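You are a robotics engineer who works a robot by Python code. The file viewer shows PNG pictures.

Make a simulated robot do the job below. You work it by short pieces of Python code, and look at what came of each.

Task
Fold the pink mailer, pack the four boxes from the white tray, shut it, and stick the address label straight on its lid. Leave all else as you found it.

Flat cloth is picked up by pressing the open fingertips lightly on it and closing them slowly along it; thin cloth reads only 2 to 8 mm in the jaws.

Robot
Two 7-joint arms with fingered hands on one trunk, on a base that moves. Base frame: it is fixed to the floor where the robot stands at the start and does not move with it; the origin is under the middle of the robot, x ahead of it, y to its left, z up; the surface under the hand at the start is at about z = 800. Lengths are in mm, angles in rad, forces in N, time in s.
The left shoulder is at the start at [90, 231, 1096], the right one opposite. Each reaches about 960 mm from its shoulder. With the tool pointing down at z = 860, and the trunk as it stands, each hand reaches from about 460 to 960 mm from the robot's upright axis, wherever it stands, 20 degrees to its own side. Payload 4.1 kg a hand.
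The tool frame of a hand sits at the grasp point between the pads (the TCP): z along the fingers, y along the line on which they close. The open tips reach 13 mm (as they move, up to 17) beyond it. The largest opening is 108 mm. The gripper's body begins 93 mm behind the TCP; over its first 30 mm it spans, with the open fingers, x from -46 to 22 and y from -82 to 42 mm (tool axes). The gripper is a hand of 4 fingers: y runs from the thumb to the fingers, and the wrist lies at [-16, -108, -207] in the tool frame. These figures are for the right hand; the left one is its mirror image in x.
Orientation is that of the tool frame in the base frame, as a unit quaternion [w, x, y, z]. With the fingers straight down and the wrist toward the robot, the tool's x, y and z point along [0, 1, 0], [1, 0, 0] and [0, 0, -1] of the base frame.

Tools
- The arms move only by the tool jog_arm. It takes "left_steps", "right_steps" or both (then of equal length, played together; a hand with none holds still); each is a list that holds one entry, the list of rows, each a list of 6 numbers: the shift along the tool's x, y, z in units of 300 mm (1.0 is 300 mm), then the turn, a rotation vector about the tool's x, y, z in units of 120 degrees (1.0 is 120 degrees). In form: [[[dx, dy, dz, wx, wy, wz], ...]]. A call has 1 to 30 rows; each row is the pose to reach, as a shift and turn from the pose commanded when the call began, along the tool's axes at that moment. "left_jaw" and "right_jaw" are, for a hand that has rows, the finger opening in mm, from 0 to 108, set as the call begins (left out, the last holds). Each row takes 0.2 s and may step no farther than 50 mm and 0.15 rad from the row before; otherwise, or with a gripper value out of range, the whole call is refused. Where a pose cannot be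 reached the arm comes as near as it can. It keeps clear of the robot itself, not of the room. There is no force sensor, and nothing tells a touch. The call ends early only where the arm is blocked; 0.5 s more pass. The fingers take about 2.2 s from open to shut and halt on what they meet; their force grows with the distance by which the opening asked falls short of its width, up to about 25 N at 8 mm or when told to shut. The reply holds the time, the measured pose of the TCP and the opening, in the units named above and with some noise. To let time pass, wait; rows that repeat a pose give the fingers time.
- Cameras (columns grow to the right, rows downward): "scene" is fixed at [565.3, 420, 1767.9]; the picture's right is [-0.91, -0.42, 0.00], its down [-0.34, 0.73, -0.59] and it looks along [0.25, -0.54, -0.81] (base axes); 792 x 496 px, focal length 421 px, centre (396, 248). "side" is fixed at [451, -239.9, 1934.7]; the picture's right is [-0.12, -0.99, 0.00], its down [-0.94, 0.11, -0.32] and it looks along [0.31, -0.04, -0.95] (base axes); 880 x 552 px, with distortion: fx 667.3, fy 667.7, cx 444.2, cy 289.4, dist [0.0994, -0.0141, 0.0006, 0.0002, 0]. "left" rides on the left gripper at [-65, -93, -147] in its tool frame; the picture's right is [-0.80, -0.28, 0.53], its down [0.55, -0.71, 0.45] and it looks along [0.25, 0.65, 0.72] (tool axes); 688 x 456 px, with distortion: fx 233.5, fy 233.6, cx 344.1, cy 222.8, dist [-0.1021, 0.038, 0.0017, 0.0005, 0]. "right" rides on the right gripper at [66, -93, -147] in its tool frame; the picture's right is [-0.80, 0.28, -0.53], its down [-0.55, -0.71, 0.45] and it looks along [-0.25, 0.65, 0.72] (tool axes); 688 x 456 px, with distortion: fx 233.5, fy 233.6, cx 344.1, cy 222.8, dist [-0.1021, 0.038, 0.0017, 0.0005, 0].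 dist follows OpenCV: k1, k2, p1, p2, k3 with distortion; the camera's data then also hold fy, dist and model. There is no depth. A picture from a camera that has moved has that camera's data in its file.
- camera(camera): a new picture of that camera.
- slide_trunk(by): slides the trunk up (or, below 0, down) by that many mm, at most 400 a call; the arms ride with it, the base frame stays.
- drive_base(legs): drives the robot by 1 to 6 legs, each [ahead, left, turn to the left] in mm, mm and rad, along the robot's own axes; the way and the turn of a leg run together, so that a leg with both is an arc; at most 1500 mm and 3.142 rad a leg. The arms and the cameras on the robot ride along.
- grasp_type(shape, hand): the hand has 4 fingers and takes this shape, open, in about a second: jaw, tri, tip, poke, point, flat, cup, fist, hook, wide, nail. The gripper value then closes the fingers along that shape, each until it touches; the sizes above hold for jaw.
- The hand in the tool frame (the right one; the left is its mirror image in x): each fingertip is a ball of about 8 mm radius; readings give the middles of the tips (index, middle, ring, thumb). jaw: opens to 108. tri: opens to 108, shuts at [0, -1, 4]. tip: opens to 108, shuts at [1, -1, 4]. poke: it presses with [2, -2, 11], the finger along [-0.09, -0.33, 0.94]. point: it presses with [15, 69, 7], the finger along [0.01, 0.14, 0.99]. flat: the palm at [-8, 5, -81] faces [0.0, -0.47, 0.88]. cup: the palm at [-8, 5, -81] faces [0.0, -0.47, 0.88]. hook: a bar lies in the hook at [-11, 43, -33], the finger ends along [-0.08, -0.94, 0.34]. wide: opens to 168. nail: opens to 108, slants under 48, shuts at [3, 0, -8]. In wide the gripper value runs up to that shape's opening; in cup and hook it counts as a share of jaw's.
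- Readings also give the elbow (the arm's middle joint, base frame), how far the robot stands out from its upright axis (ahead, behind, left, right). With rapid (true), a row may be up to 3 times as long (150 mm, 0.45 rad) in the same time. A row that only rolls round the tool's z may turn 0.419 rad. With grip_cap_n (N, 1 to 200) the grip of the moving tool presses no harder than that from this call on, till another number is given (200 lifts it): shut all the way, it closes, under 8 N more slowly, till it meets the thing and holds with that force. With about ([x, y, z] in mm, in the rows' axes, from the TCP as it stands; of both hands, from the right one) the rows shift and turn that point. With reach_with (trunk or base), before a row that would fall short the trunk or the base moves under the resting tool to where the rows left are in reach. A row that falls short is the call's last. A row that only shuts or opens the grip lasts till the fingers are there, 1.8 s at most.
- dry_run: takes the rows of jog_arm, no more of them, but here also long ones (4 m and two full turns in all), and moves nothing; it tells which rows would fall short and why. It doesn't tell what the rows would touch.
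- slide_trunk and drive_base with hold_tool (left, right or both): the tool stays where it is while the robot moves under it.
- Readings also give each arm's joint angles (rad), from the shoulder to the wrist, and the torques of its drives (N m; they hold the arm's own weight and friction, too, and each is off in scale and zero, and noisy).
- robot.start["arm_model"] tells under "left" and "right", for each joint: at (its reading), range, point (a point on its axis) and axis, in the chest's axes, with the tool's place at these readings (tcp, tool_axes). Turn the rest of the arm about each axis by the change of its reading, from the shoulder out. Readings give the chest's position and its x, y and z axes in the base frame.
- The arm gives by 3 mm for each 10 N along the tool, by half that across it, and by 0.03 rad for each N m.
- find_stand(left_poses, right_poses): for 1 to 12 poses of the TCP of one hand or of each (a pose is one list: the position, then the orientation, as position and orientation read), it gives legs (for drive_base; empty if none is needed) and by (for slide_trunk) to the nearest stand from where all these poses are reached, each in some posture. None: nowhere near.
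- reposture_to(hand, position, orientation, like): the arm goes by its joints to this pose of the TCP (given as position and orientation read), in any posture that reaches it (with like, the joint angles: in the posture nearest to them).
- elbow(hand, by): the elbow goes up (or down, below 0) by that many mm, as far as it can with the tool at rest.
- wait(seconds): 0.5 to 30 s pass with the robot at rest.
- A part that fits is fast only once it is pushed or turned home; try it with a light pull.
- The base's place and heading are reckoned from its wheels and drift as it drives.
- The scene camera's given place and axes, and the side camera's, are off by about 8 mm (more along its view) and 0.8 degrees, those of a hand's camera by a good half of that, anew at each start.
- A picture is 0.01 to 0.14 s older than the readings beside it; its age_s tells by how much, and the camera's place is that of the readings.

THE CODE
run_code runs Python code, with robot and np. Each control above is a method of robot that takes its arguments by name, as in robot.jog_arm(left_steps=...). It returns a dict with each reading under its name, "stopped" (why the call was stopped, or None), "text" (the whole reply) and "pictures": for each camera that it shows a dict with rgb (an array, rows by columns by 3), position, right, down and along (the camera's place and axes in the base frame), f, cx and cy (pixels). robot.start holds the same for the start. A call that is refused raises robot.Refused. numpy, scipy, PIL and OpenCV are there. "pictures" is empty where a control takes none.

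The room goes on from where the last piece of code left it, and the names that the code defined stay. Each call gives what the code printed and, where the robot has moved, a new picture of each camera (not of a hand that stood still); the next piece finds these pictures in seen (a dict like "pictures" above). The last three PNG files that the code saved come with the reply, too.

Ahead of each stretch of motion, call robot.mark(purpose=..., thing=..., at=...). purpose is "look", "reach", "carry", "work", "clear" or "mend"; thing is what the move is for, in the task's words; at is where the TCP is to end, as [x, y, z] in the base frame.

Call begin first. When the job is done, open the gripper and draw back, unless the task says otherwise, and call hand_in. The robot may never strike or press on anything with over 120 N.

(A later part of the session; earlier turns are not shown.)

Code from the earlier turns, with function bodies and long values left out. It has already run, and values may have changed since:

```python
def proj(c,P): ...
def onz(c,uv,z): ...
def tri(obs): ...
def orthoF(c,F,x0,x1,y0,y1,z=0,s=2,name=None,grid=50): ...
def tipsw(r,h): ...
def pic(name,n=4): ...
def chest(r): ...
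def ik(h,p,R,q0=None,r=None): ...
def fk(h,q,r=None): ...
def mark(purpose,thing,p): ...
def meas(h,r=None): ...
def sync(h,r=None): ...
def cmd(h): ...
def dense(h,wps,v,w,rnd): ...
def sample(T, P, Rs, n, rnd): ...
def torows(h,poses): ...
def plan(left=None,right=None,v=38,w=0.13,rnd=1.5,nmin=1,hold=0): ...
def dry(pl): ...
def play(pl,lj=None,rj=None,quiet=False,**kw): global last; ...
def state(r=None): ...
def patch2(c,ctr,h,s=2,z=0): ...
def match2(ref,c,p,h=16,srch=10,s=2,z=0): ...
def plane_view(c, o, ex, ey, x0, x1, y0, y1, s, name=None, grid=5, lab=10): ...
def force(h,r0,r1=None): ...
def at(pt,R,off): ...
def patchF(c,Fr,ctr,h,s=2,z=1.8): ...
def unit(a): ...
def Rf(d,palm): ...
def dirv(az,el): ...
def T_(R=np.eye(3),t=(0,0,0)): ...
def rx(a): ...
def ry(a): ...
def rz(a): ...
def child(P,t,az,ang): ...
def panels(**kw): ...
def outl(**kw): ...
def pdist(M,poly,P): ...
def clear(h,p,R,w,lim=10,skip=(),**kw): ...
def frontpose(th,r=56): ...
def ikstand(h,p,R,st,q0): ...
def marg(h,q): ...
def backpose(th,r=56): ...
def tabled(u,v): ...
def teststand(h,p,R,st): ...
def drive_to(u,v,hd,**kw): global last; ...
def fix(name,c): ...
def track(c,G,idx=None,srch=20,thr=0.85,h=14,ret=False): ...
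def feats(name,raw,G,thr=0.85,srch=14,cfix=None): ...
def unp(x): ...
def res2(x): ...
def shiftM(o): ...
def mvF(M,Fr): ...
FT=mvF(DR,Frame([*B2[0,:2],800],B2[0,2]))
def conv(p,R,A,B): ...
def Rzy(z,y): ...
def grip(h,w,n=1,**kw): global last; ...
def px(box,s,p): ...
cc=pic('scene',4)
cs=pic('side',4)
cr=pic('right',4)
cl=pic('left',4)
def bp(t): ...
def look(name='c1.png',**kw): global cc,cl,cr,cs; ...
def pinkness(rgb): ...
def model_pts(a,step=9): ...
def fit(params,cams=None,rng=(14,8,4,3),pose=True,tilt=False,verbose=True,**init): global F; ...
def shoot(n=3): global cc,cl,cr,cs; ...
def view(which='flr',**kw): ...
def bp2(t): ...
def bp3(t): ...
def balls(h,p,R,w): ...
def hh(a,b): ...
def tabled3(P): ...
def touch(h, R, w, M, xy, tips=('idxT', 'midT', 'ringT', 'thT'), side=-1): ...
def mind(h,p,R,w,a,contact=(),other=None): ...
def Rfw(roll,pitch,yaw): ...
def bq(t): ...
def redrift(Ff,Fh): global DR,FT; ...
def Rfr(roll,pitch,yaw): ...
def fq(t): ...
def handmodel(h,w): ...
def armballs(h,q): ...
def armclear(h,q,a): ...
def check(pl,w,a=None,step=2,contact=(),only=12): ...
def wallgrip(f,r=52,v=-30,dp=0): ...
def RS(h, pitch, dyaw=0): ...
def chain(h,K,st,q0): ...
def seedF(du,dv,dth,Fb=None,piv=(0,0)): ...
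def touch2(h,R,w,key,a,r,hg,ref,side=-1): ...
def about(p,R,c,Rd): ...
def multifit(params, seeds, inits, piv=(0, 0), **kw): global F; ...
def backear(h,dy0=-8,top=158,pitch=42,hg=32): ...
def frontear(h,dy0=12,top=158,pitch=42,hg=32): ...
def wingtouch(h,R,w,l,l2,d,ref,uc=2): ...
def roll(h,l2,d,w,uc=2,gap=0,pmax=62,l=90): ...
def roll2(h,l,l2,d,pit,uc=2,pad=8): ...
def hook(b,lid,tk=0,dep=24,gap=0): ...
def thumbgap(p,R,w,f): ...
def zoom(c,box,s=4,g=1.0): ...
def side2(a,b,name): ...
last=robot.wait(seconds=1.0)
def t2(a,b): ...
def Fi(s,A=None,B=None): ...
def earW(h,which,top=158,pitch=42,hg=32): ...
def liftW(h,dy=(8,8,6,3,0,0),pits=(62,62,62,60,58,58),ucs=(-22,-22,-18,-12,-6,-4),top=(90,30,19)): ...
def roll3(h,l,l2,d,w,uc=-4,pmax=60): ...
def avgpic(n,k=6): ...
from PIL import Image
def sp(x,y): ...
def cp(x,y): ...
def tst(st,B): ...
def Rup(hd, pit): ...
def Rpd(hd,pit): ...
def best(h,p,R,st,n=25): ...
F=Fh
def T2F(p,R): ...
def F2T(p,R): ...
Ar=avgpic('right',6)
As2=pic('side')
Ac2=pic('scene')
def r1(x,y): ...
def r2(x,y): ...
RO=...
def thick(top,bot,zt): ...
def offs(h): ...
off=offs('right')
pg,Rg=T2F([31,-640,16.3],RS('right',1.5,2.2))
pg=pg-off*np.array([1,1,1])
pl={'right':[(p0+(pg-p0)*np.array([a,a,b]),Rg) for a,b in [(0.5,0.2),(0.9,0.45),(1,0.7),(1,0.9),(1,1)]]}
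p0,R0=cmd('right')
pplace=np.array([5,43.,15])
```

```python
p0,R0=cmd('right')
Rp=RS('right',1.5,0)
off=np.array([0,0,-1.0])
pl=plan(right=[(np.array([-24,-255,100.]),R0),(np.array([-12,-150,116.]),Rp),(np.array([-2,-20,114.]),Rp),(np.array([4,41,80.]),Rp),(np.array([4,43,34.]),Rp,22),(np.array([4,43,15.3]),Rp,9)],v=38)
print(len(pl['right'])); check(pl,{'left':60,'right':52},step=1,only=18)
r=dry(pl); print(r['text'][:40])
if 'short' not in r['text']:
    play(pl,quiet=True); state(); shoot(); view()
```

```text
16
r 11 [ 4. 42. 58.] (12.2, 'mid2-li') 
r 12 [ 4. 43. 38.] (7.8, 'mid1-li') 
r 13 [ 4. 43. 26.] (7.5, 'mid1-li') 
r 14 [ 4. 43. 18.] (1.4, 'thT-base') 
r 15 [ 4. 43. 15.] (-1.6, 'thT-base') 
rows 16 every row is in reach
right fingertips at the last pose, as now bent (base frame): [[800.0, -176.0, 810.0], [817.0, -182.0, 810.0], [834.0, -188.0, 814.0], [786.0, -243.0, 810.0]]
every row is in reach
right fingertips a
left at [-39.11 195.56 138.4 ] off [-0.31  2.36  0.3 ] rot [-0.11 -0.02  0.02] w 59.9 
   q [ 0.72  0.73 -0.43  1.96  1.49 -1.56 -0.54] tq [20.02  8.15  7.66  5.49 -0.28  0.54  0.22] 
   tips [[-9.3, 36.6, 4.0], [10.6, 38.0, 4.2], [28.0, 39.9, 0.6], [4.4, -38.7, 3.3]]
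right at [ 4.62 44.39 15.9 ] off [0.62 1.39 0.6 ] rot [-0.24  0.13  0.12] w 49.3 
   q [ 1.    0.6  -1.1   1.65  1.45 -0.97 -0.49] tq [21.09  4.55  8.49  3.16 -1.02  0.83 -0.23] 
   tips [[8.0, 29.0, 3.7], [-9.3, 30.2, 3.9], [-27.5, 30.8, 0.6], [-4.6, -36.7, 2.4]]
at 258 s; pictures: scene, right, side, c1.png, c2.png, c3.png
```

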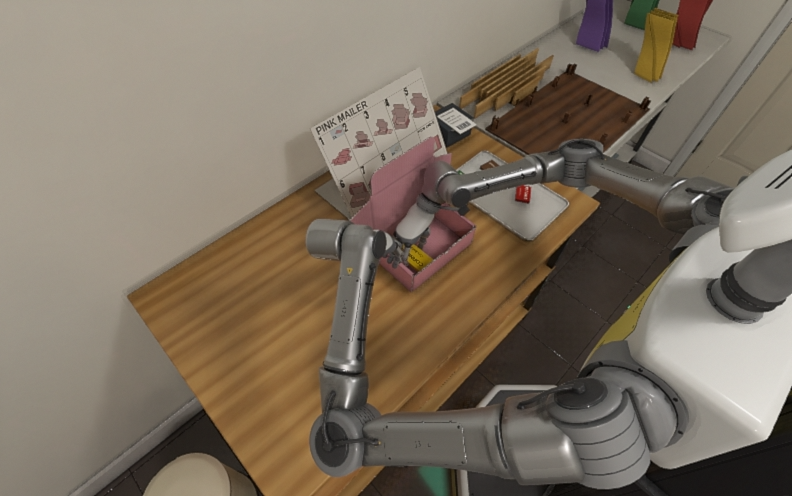

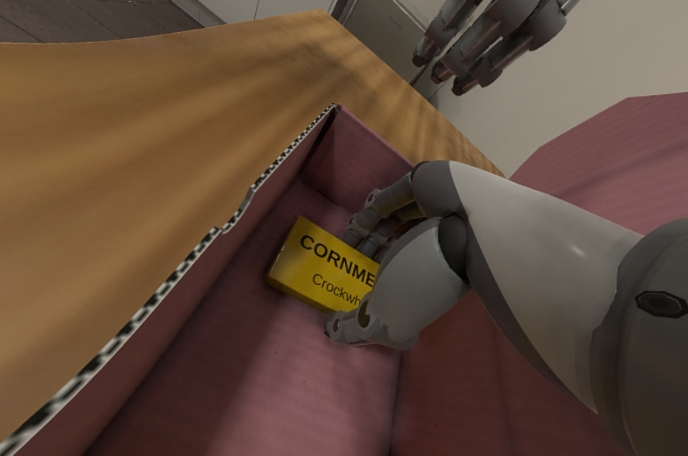

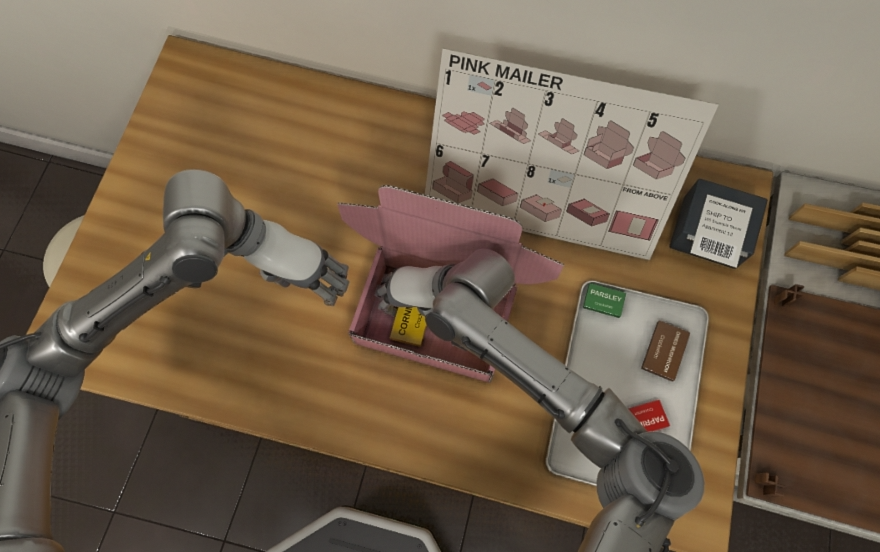

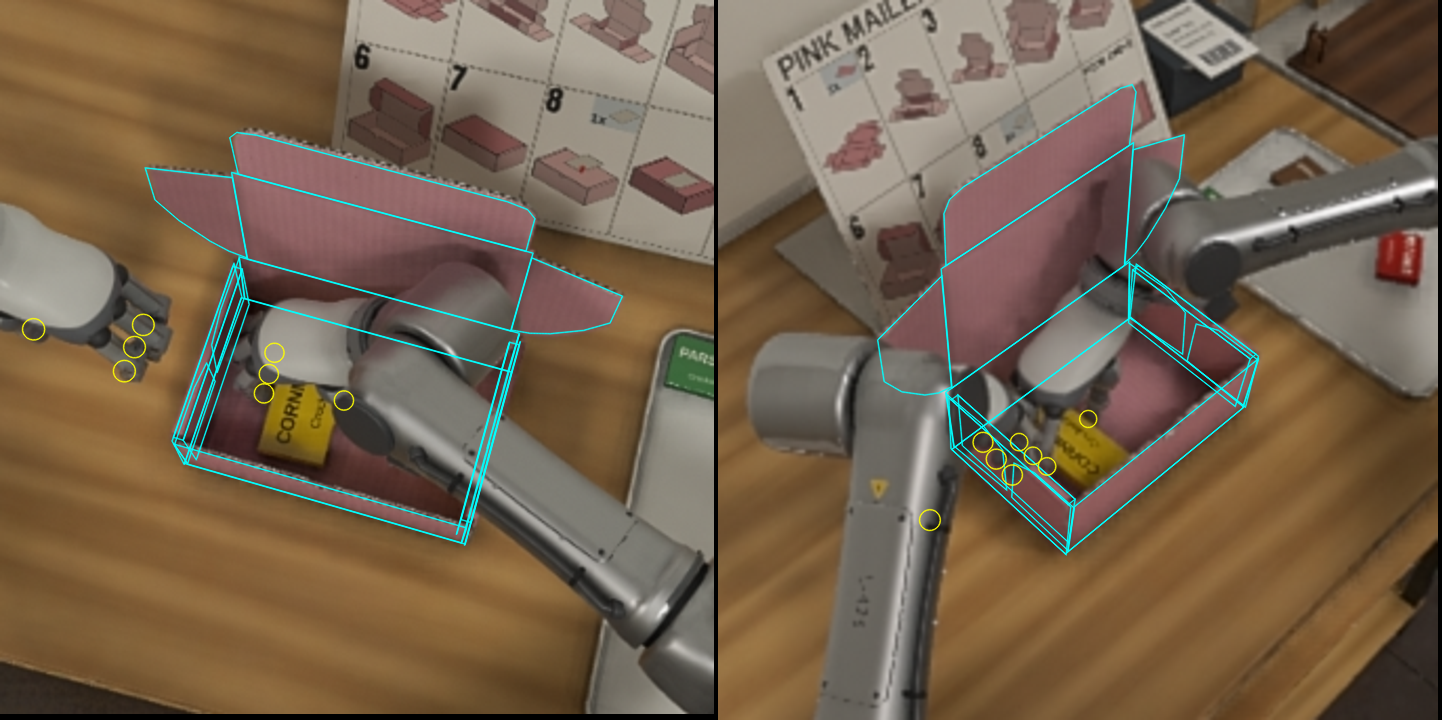

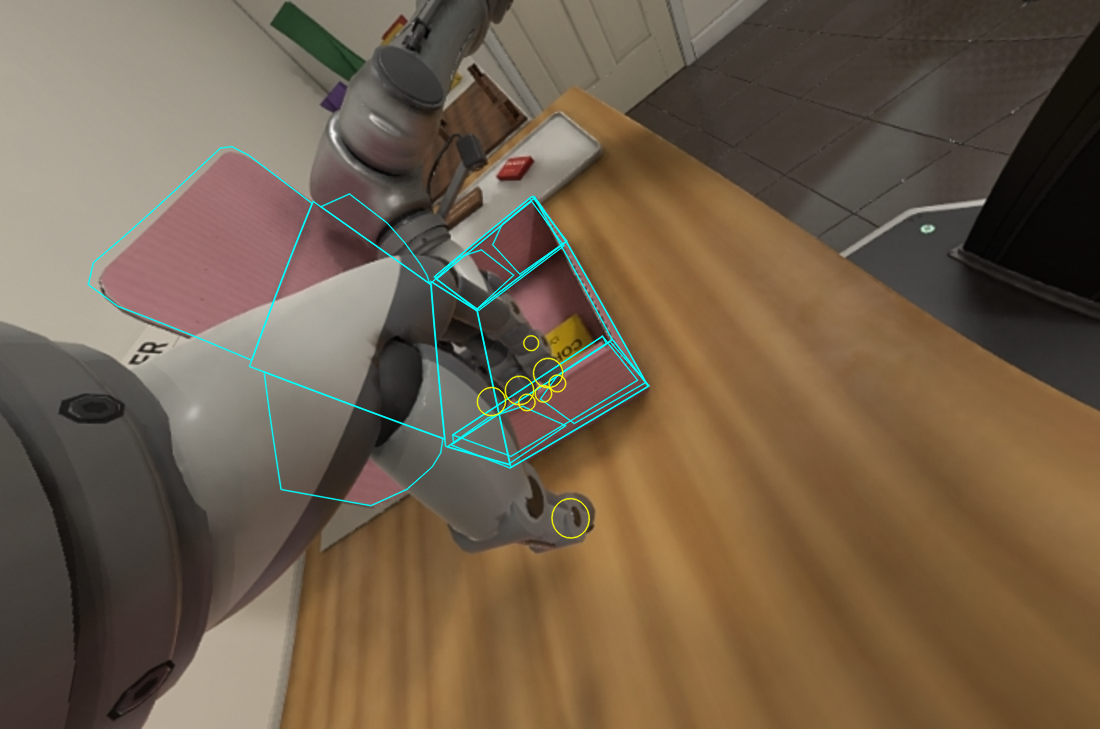

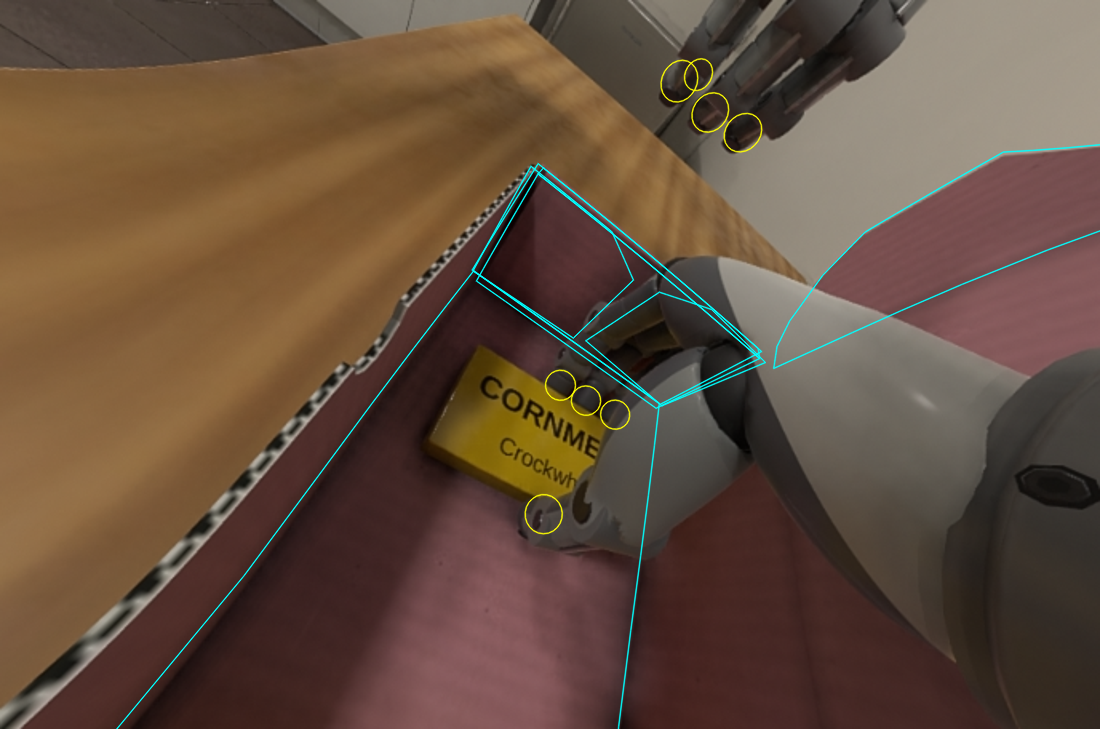

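```python
def release(w,n=2):
    p0,R0=cmd('right')
    play({'right':[(p0+[0,-1,0],R0)]*n},rj=w,quiet=True)
p0,R0=cmd('right')
mark('clear','cornmeal box',p0+[0,0,90])
pg,Rg=T2F([110,-737,19.0],RS('right',1.5,-8.5))
Rm=RS('right',1.5,-3)
pl=plan(right=[(p0+[0,-2,0],R0,1.5),(p0+[0,-3,22],R0,18),(np.array([-2,25,95.]),R0),(np.array([-8,-100,114.]),R0),(np.array([0,-260,110.]),Rm),(pg+[-4,4,55],Rg),(pg+[0,0,20],Rg,24),(pg,Rg,10)],v=40)
print(len(pl['right'])); check(pl,{'left':60,'right':68},step=1,only=14)
r=dry(pl); print(r['text'][:40])
```

```text
20
r 0 [ 4. 42. 15.] (-1.8, 'thT-base') 
r 1 [ 4. 41. 18.] (0.8, 'thT-base') 
r 2 [ 4. 40. 33.] (7.1, 'mid1-li') 
r 18 [  55. -393.   22.] (7.2, 'thT-table') 
r 19 [  55. -393.   19.] (3.9, 'thT-table') 
rows 20 every row is in reach
right fingertips at the last pose, as now bent (base frame): [[677.0, -599.0, 814.0], [695.0, -602.0, 814.0], [713.0, -605.0, 817.0], [676.0, -667.0, 814.0]]
every row is in reach
right fingertips a
at 258 s; pictures: scene, side
```

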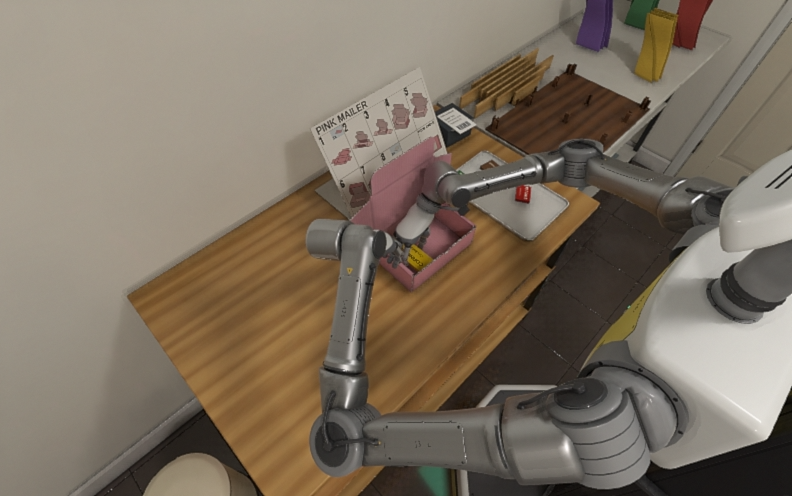

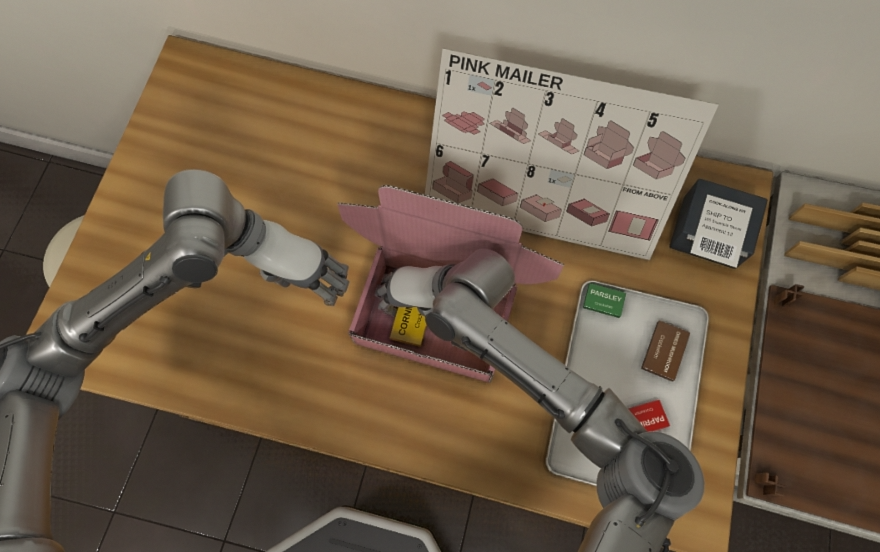

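```python
pre=[(p0+[0,-0.5,0],R0),(p0+[0,-1,0],R0)]
a={'right':pre+pl['right'][:6]}; b={'right':pl['right'][6:]}
mark('reach','dried mushroom box',pg)
play({'right':pre+pl['right']},rj=68,quiet=True); state(); print([np.round(FT.l(t),1) for t in tipsw(last,'right')])
shoot(); Image.fromarray(cr['rgb']).crop((200,140,480,420)).resize((1120,1120),Image.BICUBIC).save('z1.png')
```

```text
left at [-39.83 193.1  139.3 ] off [-1.04 -0.1   1.2 ] rot [0. 0. 0.] w 59.9 
   q [ 0.72  0.73 -0.43  1.96  1.49 -1.56 -0.54] tq [19.5   7.9   7.51  5.49 -0.3   0.58  0.25] 
   tips [[-9.3, 36.6, 4.0], [10.6, 38.0, 4.2], [28.0, 39.9, 0.6], [4.4, -38.7, 3.3]]
right at [  54.57 -394.69   17.4 ] off [-0.33 -1.25 -1.6 ] rot [ 0.06  0.18 -0.04] w 66.6 
   q [ 0.93  0.94 -0.8   0.91  1.94 -1.55 -1.69] tq [21.57 13.73  7.34  3.82 -0.09  0.02  0.05] 
   tips [[7.3, 40.7, 4.0], [-10.0, 40.6, 3.2], [-26.7, 42.2, 1.0], [-4.1, -42.0, 3.6]]
[array([  96.4, -699. ,   14.6]), array([ 113.5, -696.5,   15.3]), array([ 129.8, -692.6,   17.5]), array([ 119.8, -779.1,   12.6])]
at 264 s; pictures: scene, right, side, z1.png
```

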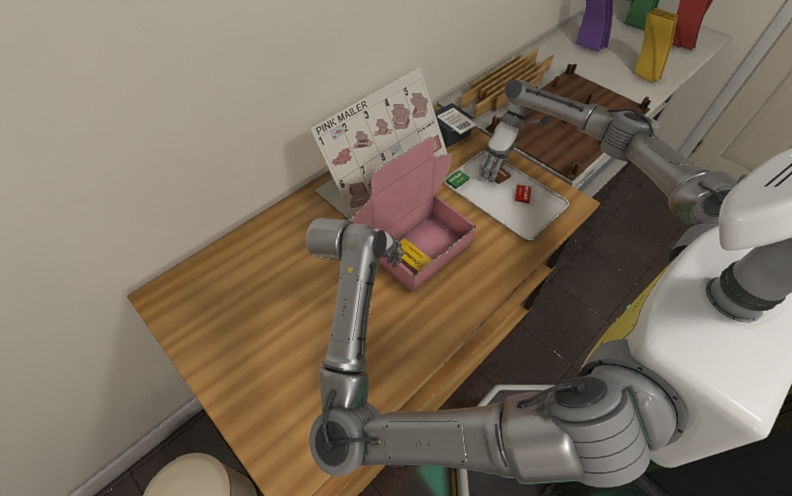

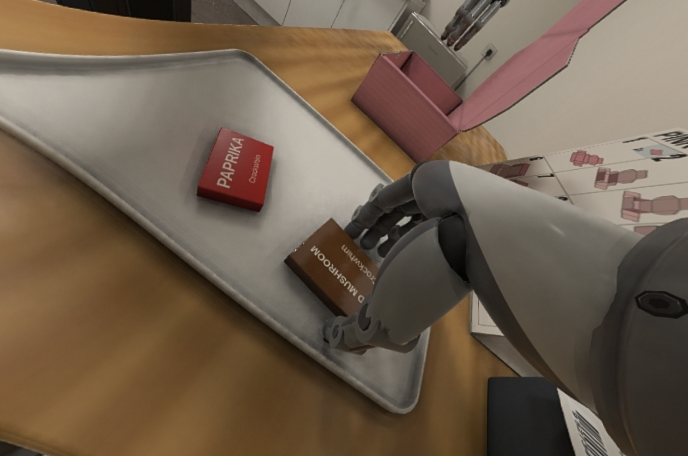

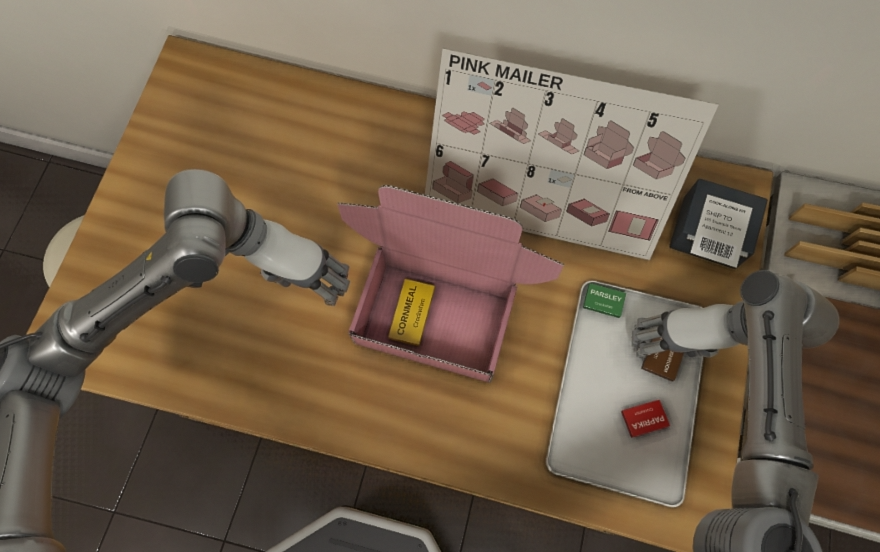

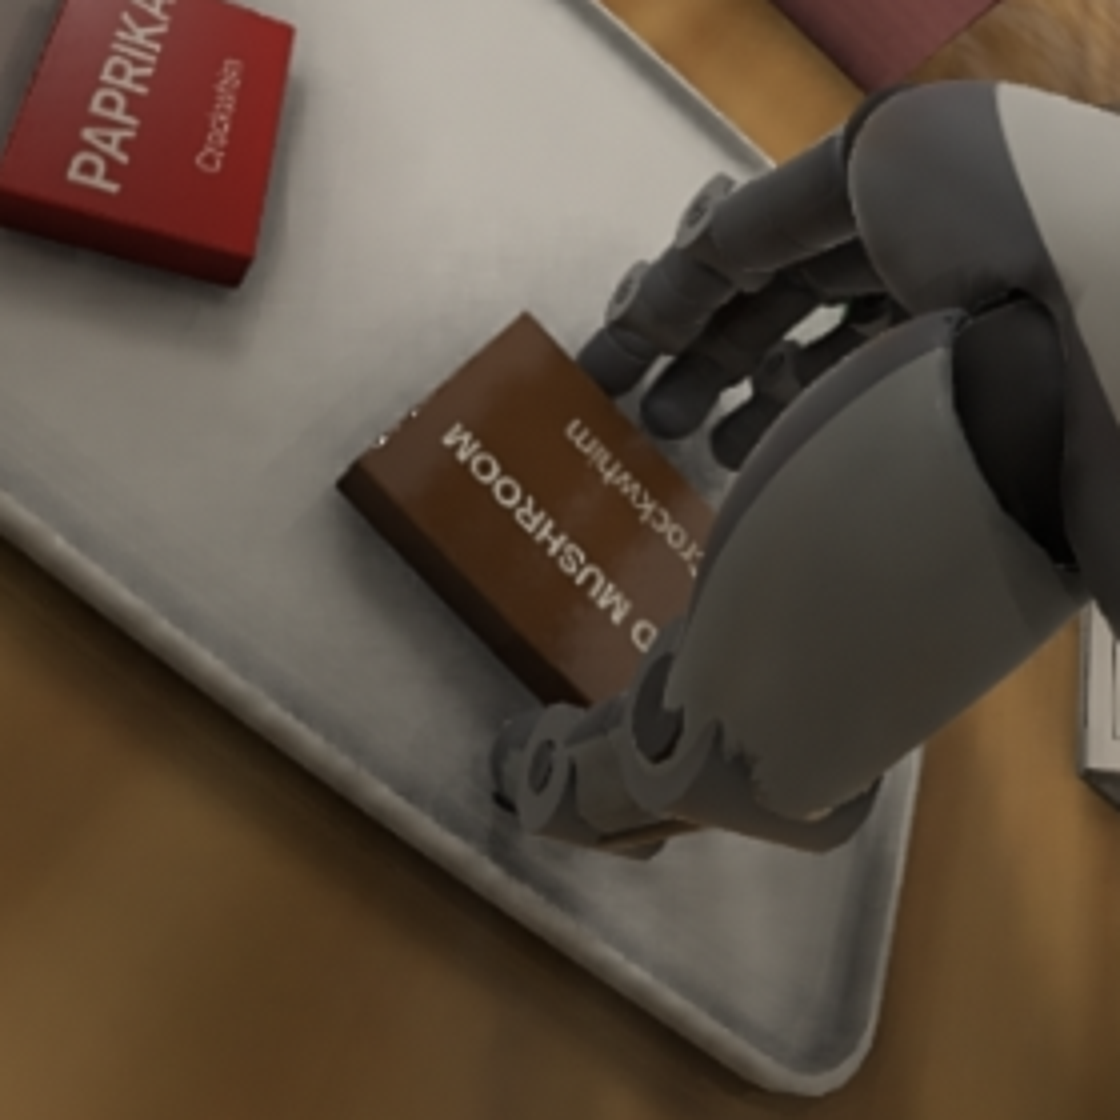

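```python
V1=avgpic('right',4)
def RH(hd,pit=1.5): return RS('right',pit,-hd)
print(np.degrees(np.arctan2(RH(-8.5)[1,1],RH(-8.5)[0,1])))
p0,R0=cmd('right')
pg,Rg=T2F([110.5,-737.5,19.0],RH(-8.5))
pl=plan(right=[(pg,Rg)],w=0.13)
play(pl,quiet=True); state()
V2=avgpic('right',4)
grip('right',47); state(); print([np.round(FT.l(t),1) for t in tipsw(last,'right')])
shoot(); Image.fromarray(cr['rgb']).crop((200,140,480,420)).resize((1120,1120),Image.BICUBIC).save('z1.png')
```

```text
81.5
left at [-39.89 192.97 139.5 ] off [-1.09 -0.23  1.4 ] rot [0. 0. 0.] w 59.9 
   q [ 0.72  0.73 -0.43  1.96  1.49 -1.56 -0.54] tq [19.82  8.48  7.58  5.51 -0.38  0.56  0.26] 
   tips [[-9.3, 36.6, 4.0], [10.6, 38.0, 4.2], [28.0, 39.9, 0.6], [4.4, -38.7, 3.3]]
right at [  54.41 -395.08   17.3 ] off [-1.   -1.15 -1.7 ] rot [0.13 0.16 0.17] w 67.0 
   q [ 0.84  1.05 -0.8   1.12  1.98 -1.31 -1.39] tq [20.49 13.21  8.08  2.86 -0.13  0.06  0.06] 
   tips [[7.3, 40.7, 4.0], [-10.0, 40.6, 3.2], [-26.7, 42.2, 1.0], [-4.1, -42.0, 3.6]]
left at [-39.8  193.01 139.3 ] off [-1.   -0.19  1.2 ] rot [0. 0. 0.] w 59.9 
   q [ 0.72  0.73 -0.43  1.96  1.49 -1.56 -0.54] tq [19.65  8.79  7.57  5.59 -0.34  0.55  0.24] 
   tips [[-9.3, 36.6, 4.0], [10.6, 38.0, 4.2], [28.0, 39.9, 0.6], [4.4, -38.7, 3.3]]
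right at [  55.06 -394.81   17.4 ] off [-0.35 -0.89 -1.6 ] rot [0.   0.26 0.17] w 47.4 
   q [ 0.84  1.04 -0.8   1.12  1.98 -1.31 -1.39] tq [20.05 13.49  8.74  3.35 -0.17  0.21 -0.01] 
   tips [[8.5, 30.7, 3.5], [-8.5, 32.2, 3.6], [-27.1, 30.3, 1.1], [-2.8, -34.2, 2.7]]
[array([ 106.2, -706.7,   14.7]), array([ 123.2, -707.7,   14.6]), array([ 141.3, -712.3,   17. ]), array([ 107.9, -772.5,   13.8])]
at 267 s; pictures: scene, right, side, z1.png
```

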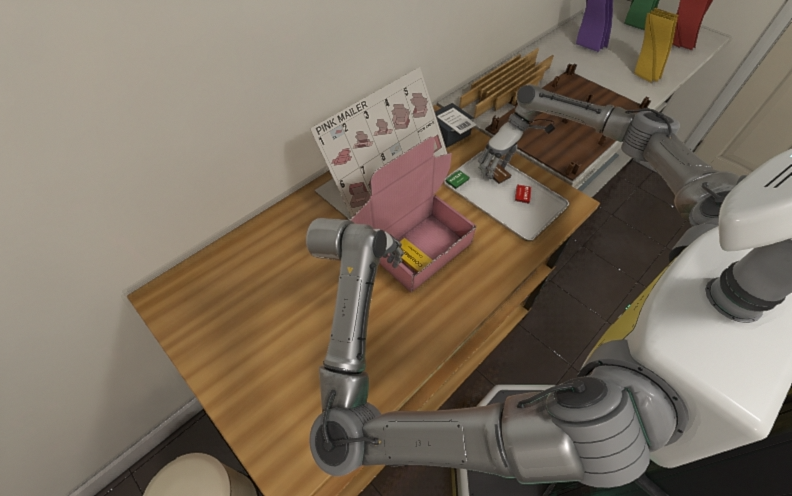

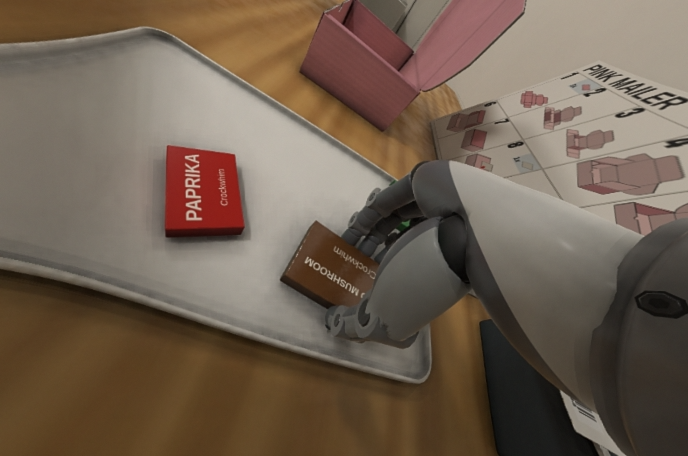

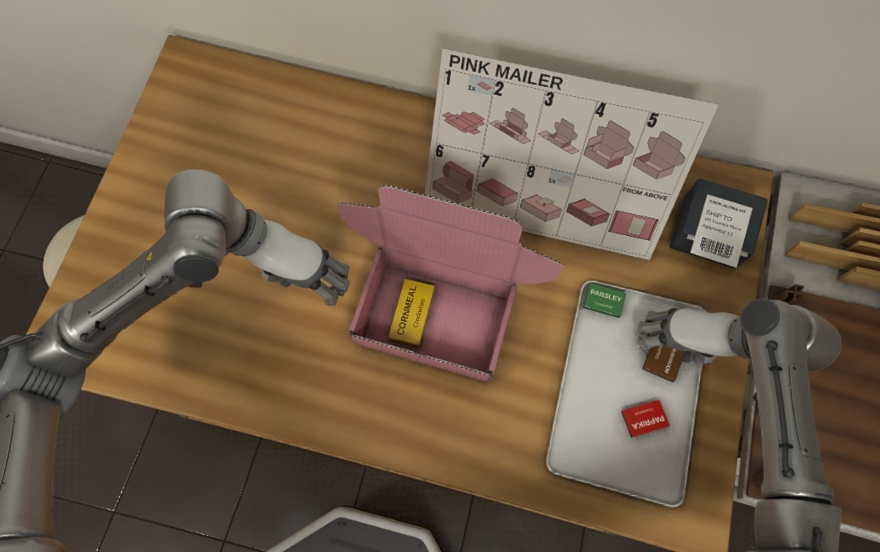

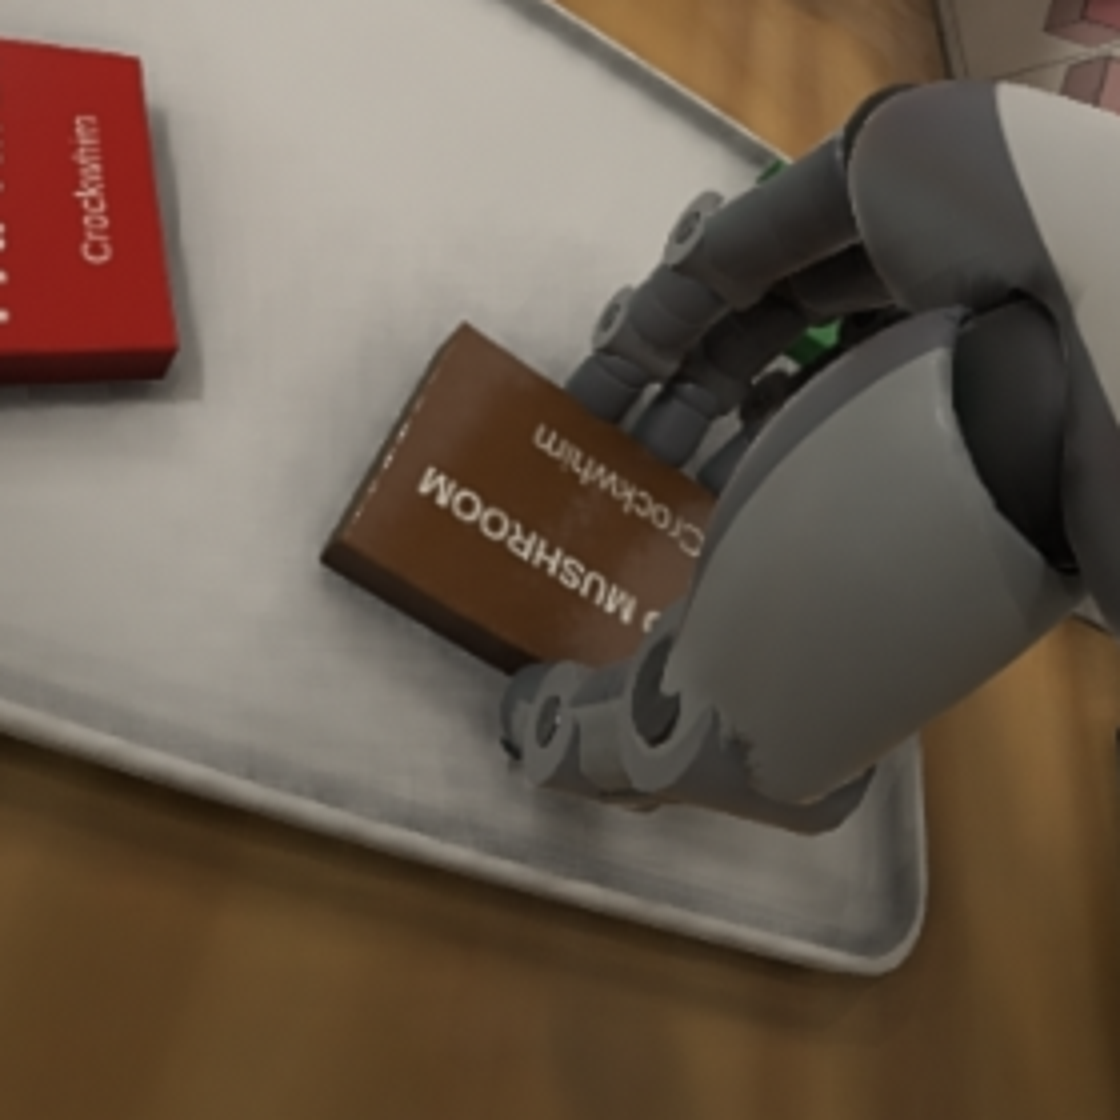

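```python
S=avgpic('side',4)
fit(['f','b','lid','tuck'],cams=dict(side=cs,scene=cc,right=cr,left=cl))
orthoF(S,F,-110,110,-150,150,z=15,s=4,name='z1.png',grid=20)
```

```text
{'f': '86.1(0.2)', 'b': '86.5(0.2)', 'lid': '1.0(0.4)', 'tuck': '3.5(0.4)'} shift [ 1.86 -0.98 -0.21 -0.    0.   -0.  ] in table [  67.42 -343.27] -1.73 n [('side', 169), ('scene', 131), ('right', 87), ('left', 110)] med 0.7
at 267 s; pictures: z1.png
```

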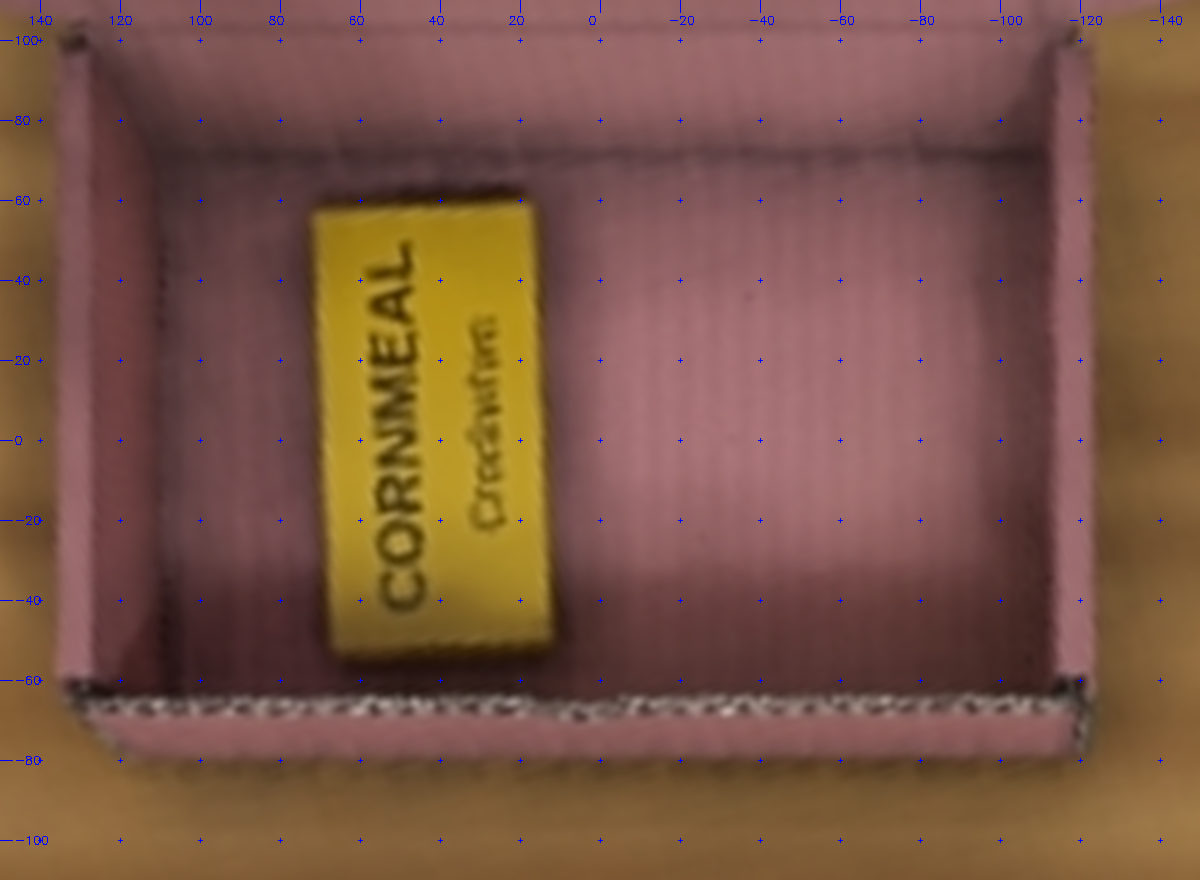

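```python
p0,R0=cmd('right')
Rp=RH(0)
pe=np.array([2,-41,15.6])
pl=plan(right=[(p0+[0,0,22],R0,12),(np.array([25,-350,85.]),R0),(np.array([-6,-230,112.]),Rp),(np.array([-3,-100,116.]),Rp),(np.array([2,-44,85.]),Rp),(pe+[0,0,19],Rp,22),(pe,Rp,9)],v=38)
print(len(pl['right'])); check(pl,{'left':60,'right':50},step=1,only=16)
check({'right':pl['right'][-5:]},{'left':60,'right':68},step=1,only=16)
r=dry(pl); print(r['text'][:40])
if 'short' not in r['text']:
    mark('carry','dried mushroom box',pe)
    play({'right':pl['right'][:2]},rj=42,quiet=True); print(last['right_gripper_width'])
    if last['right_gripper_width']>45:
        play({'right':pl['right'][2:]},quiet=True)
    state(); shoot()
```

```text
18
r 0 [  55. -393.   23.] (8.2, 'thT-table') 
r 11 [ -0. -72. 100.] (6.6, 'thT-rs') 
r 15 [  2. -41.  27.] (10.0, 'thT-base') 
r 16 [  2. -41.  19.] (1.8, 'thT-base') 
r 17 [  2. -41.  16.] (-1.3, 'thT-base') 
r 0 [  2. -42.  60.] (14.3, 'th2-ri') 
r 1 [  2. -41.  39.] (14.5, 'th2-ri') 
r 2 [  2. -41.  27.] (9.7, 'thT-base') 
r 3 [  2. -41.  19.] (1.5, 'thT-base') 
r 4 [  2. -41.  16.] (-1.5, 'thT-base') 
rows 18 every row is in reach
right fingertips at the last pose, as now bent (base frame): [[768.0, -253.0, 811.0], [785.0, -259.0, 811.0], [801.0, -266.0, 814.0], [754.0, -317.0, 810.0]]
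every row is in reach
right fingertips a
46.1
left at [-42.57 194.07 139.3 ] off [-1.21  0.04  1.2 ] rot [-0.11 -0.02  0.02] w 59.9 
   q [ 0.73  0.73 -0.43  1.96  1.5  -1.57 -0.54] tq [20.11  7.98  7.4   5.38 -0.34  0.57  0.22] 
   tips [[-9.3, 36.6, 4.0], [10.6, 38.0, 4.2], [28.0, 39.9, 0.6], [4.4, -38.7, 3.3]]
right at [  0.95 -39.97  15.9 ] off [-1.05  1.03  0.3 ] rot [-0.29 -0.22 -0.24] w 46.8 
   q [ 0.94  0.78 -1.06  1.72  1.54 -0.97 -0.6 ] tq [19.35  6.58  8.13  3.06 -0.94  0.39 -0.12] 
   tips [[9.1, 31.3, 3.7], [-9.4, 31.1, 4.3], [-26.8, 30.9, 1.2], [-2.8, -34.2, 2.7]]
at 271 s; pictures: scene, right, side
```

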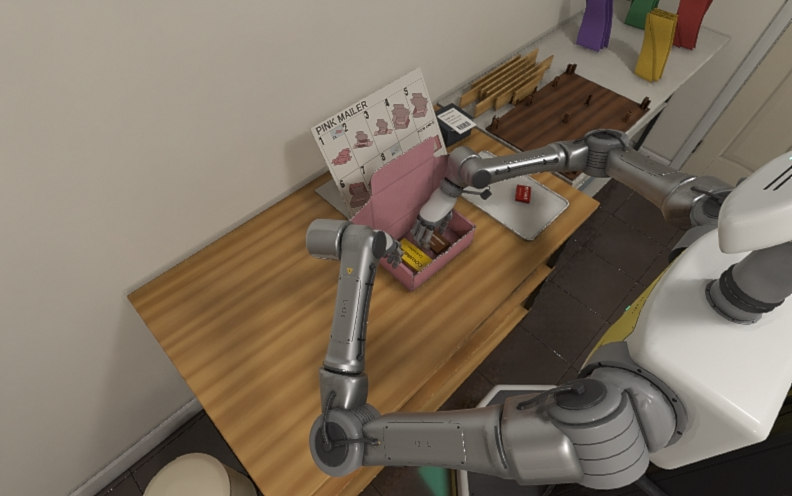

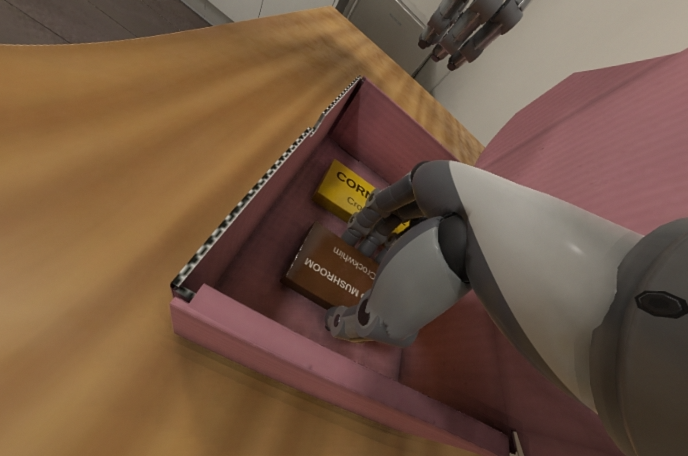

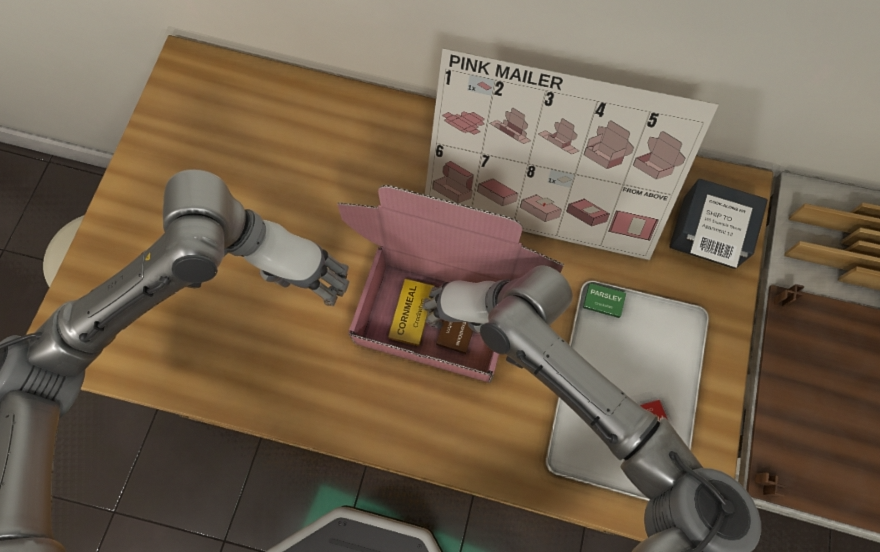

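```python
a=zoom(V1,(180,110,290,225),6,1.3); b=zoom(V2,(150,130,260,245),6,1.3); side2(a,b,'z1.png')
a=zoom(V1,(470,340,640,456),5,1.8); b=zoom(V2,(470,310,640,456),5,1.8); side2(a,b,'z2.png')
```

```text
at 271 s; pictures: z1.png, z2.png
```

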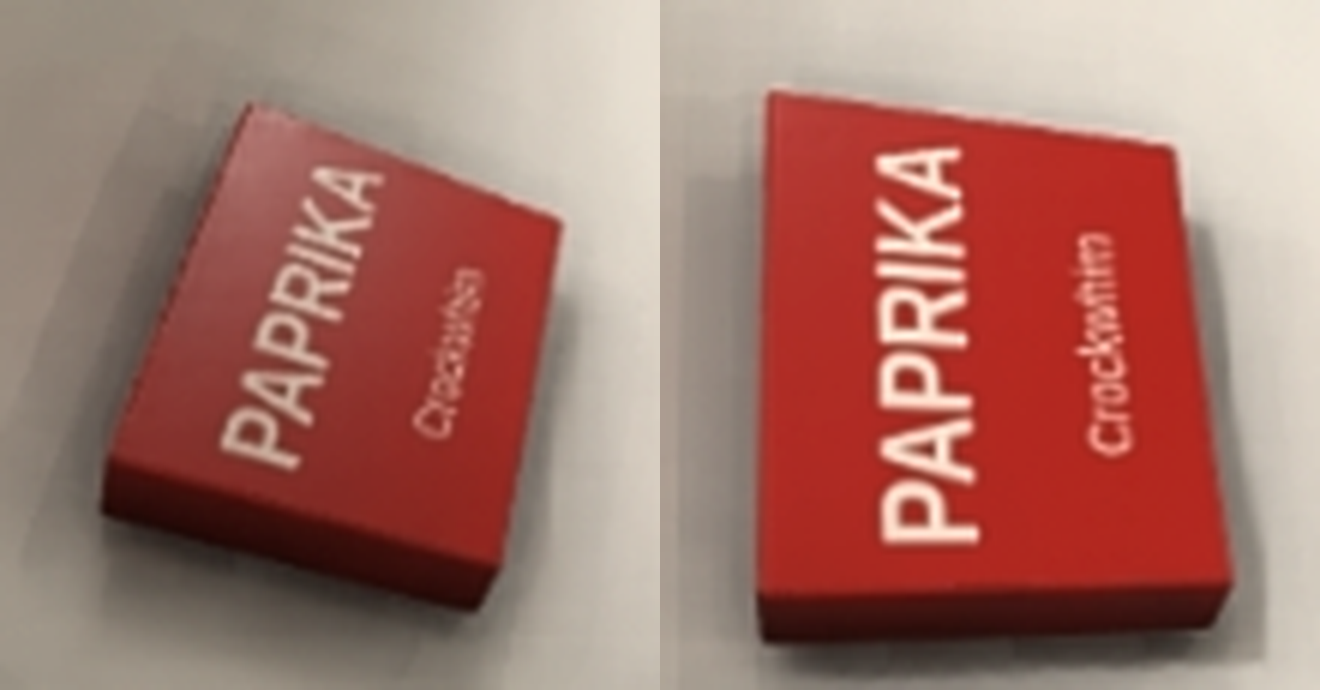

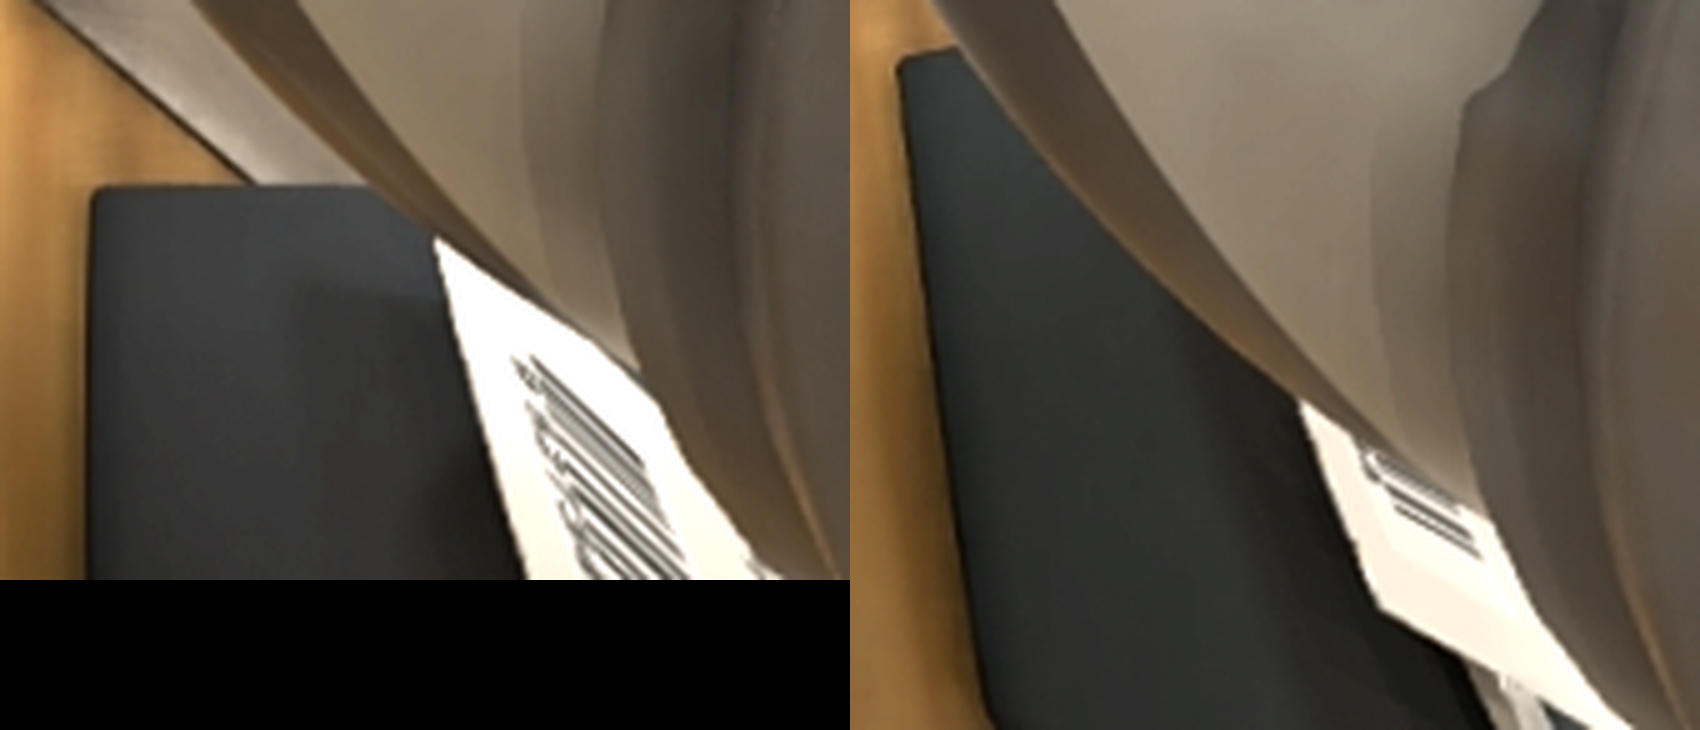

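```python
def v1(x,y): return (180+x/6-0.5,110+y/6-0.5)
def v2(x,y): return (150+(x-660)/6-0.5,130+y/6-0.5)
pp={3:(v1(250,102),v2(768,89)),0:(v1(564,221),v2(1175,147)),1:(v1(500,565),v2(1233,583)),2:(v1(108,452),v2(757,590))}
P=[]
for i in range(4):
    o=tri([(Ar,RO[('papr',i)]),(V1,pp[i][0]),(V2,pp[i][1])]); P.append(FT.l(o[0])); print(i,np.round(P[-1],1),o[1])
P=np.array(P); e1=(P[1]-P[0]+P[2]-P[3])/2; e2=(P[0]-P[3]+P[1]-P[2])/2
print(P.mean(0),np.linalg.norm(e1),np.linalg.norm(e2),np.degrees(np.arctan2(e1[1],e1[0]))+90,np.degrees(np.arctan2(e2[1],e2[0])))
def th2(c,P,bot):
    hs=np.arange(4,30,0.25); e=[np.linalg.norm(proj(c,P-[0,0,h])-bot) for h in hs]
    return hs[np.argmin(e)],round(min(e),2)
print(th2(V1,onz(V1,pp[1][0],819),v1(479,613)),th2(V1,onz(V1,pp[2][0],819),v1(102,515)),th2(V2,onz(V2,pp[1][1],819),v2(1210,628)))
# label front corners
o=tri([(V1,(470+434/5-.5,340+237/5-.5)),(As2,sp(603,331)),(Ac2,cp(325,354))]); print('FL',np.round(FT.l(o[0]),1),o[1])
o=tri([(V2,(470+(1378-850)/5-.5,310+606/5-.5)),(As2,sp(789,391)),(Ac2,cp(453,276))]); print('FR',np.round(FT.l(o[0]),1),o[1])
print('disp base FL',np.round(FT.l(onz(V1,(470+92/5-.5,340+187/5-.5),800)),1),np.round(FT.l(onz(V2,(470+(897-850)/5-.5,310+60/5-.5),800)),1),'FR',np.round(FT.l(onz(V2,(470+(987-850)/5-.5,310+715/5-.5),800)),1))
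```

```text
0 [  -5.7 -684.3   15.2] [array([0.6, 0.1]), array([-0.2,  0.6]), array([-0.4, -0.8])]
1 [  26.6 -739.2   15.8] [array([ 0.9, -0. ]), array([-0.2,  0.6]), array([-0.8, -0.7])]
2 [ -10.8 -761.6   16.5] [array([ 0.7, -0.1]), array([-0.2,  0.7]), array([-0.6, -0.9])]
3 [ -43.6 -706.9   15.3] [array([ 0.9, -0.1]), array([-0.3,  0.4]), array([-0.7, -0.7])]
[  -8.37 -722.98   15.72] 63.71521851298574 43.8917595976164 30.71526530822085 30.889796369760937
(np.float64(10.75), np.float64(0.59)) (np.float64(12.0), np.float64(0.31)) (np.float64(11.25), np.float64(0.21))
FL [ 276.5 -737.7   69. ] [array([-2.8, -2.5]), array([0.8, 0.3]), array([-0.3, -0.3])]
FR [ 267.7 -811.4   71.8] [array([2.3, 2.3]), array([-0.5, -0.2]), array([0.1, 0.2])]
disp base FL [[ 305.7 -718.4    0. ]] [[ 306.2 -718.6    0. ]] FR [[ 293.9 -833.6    0. ]]
at 271 s; pictures: none, as the robot has not moved
```

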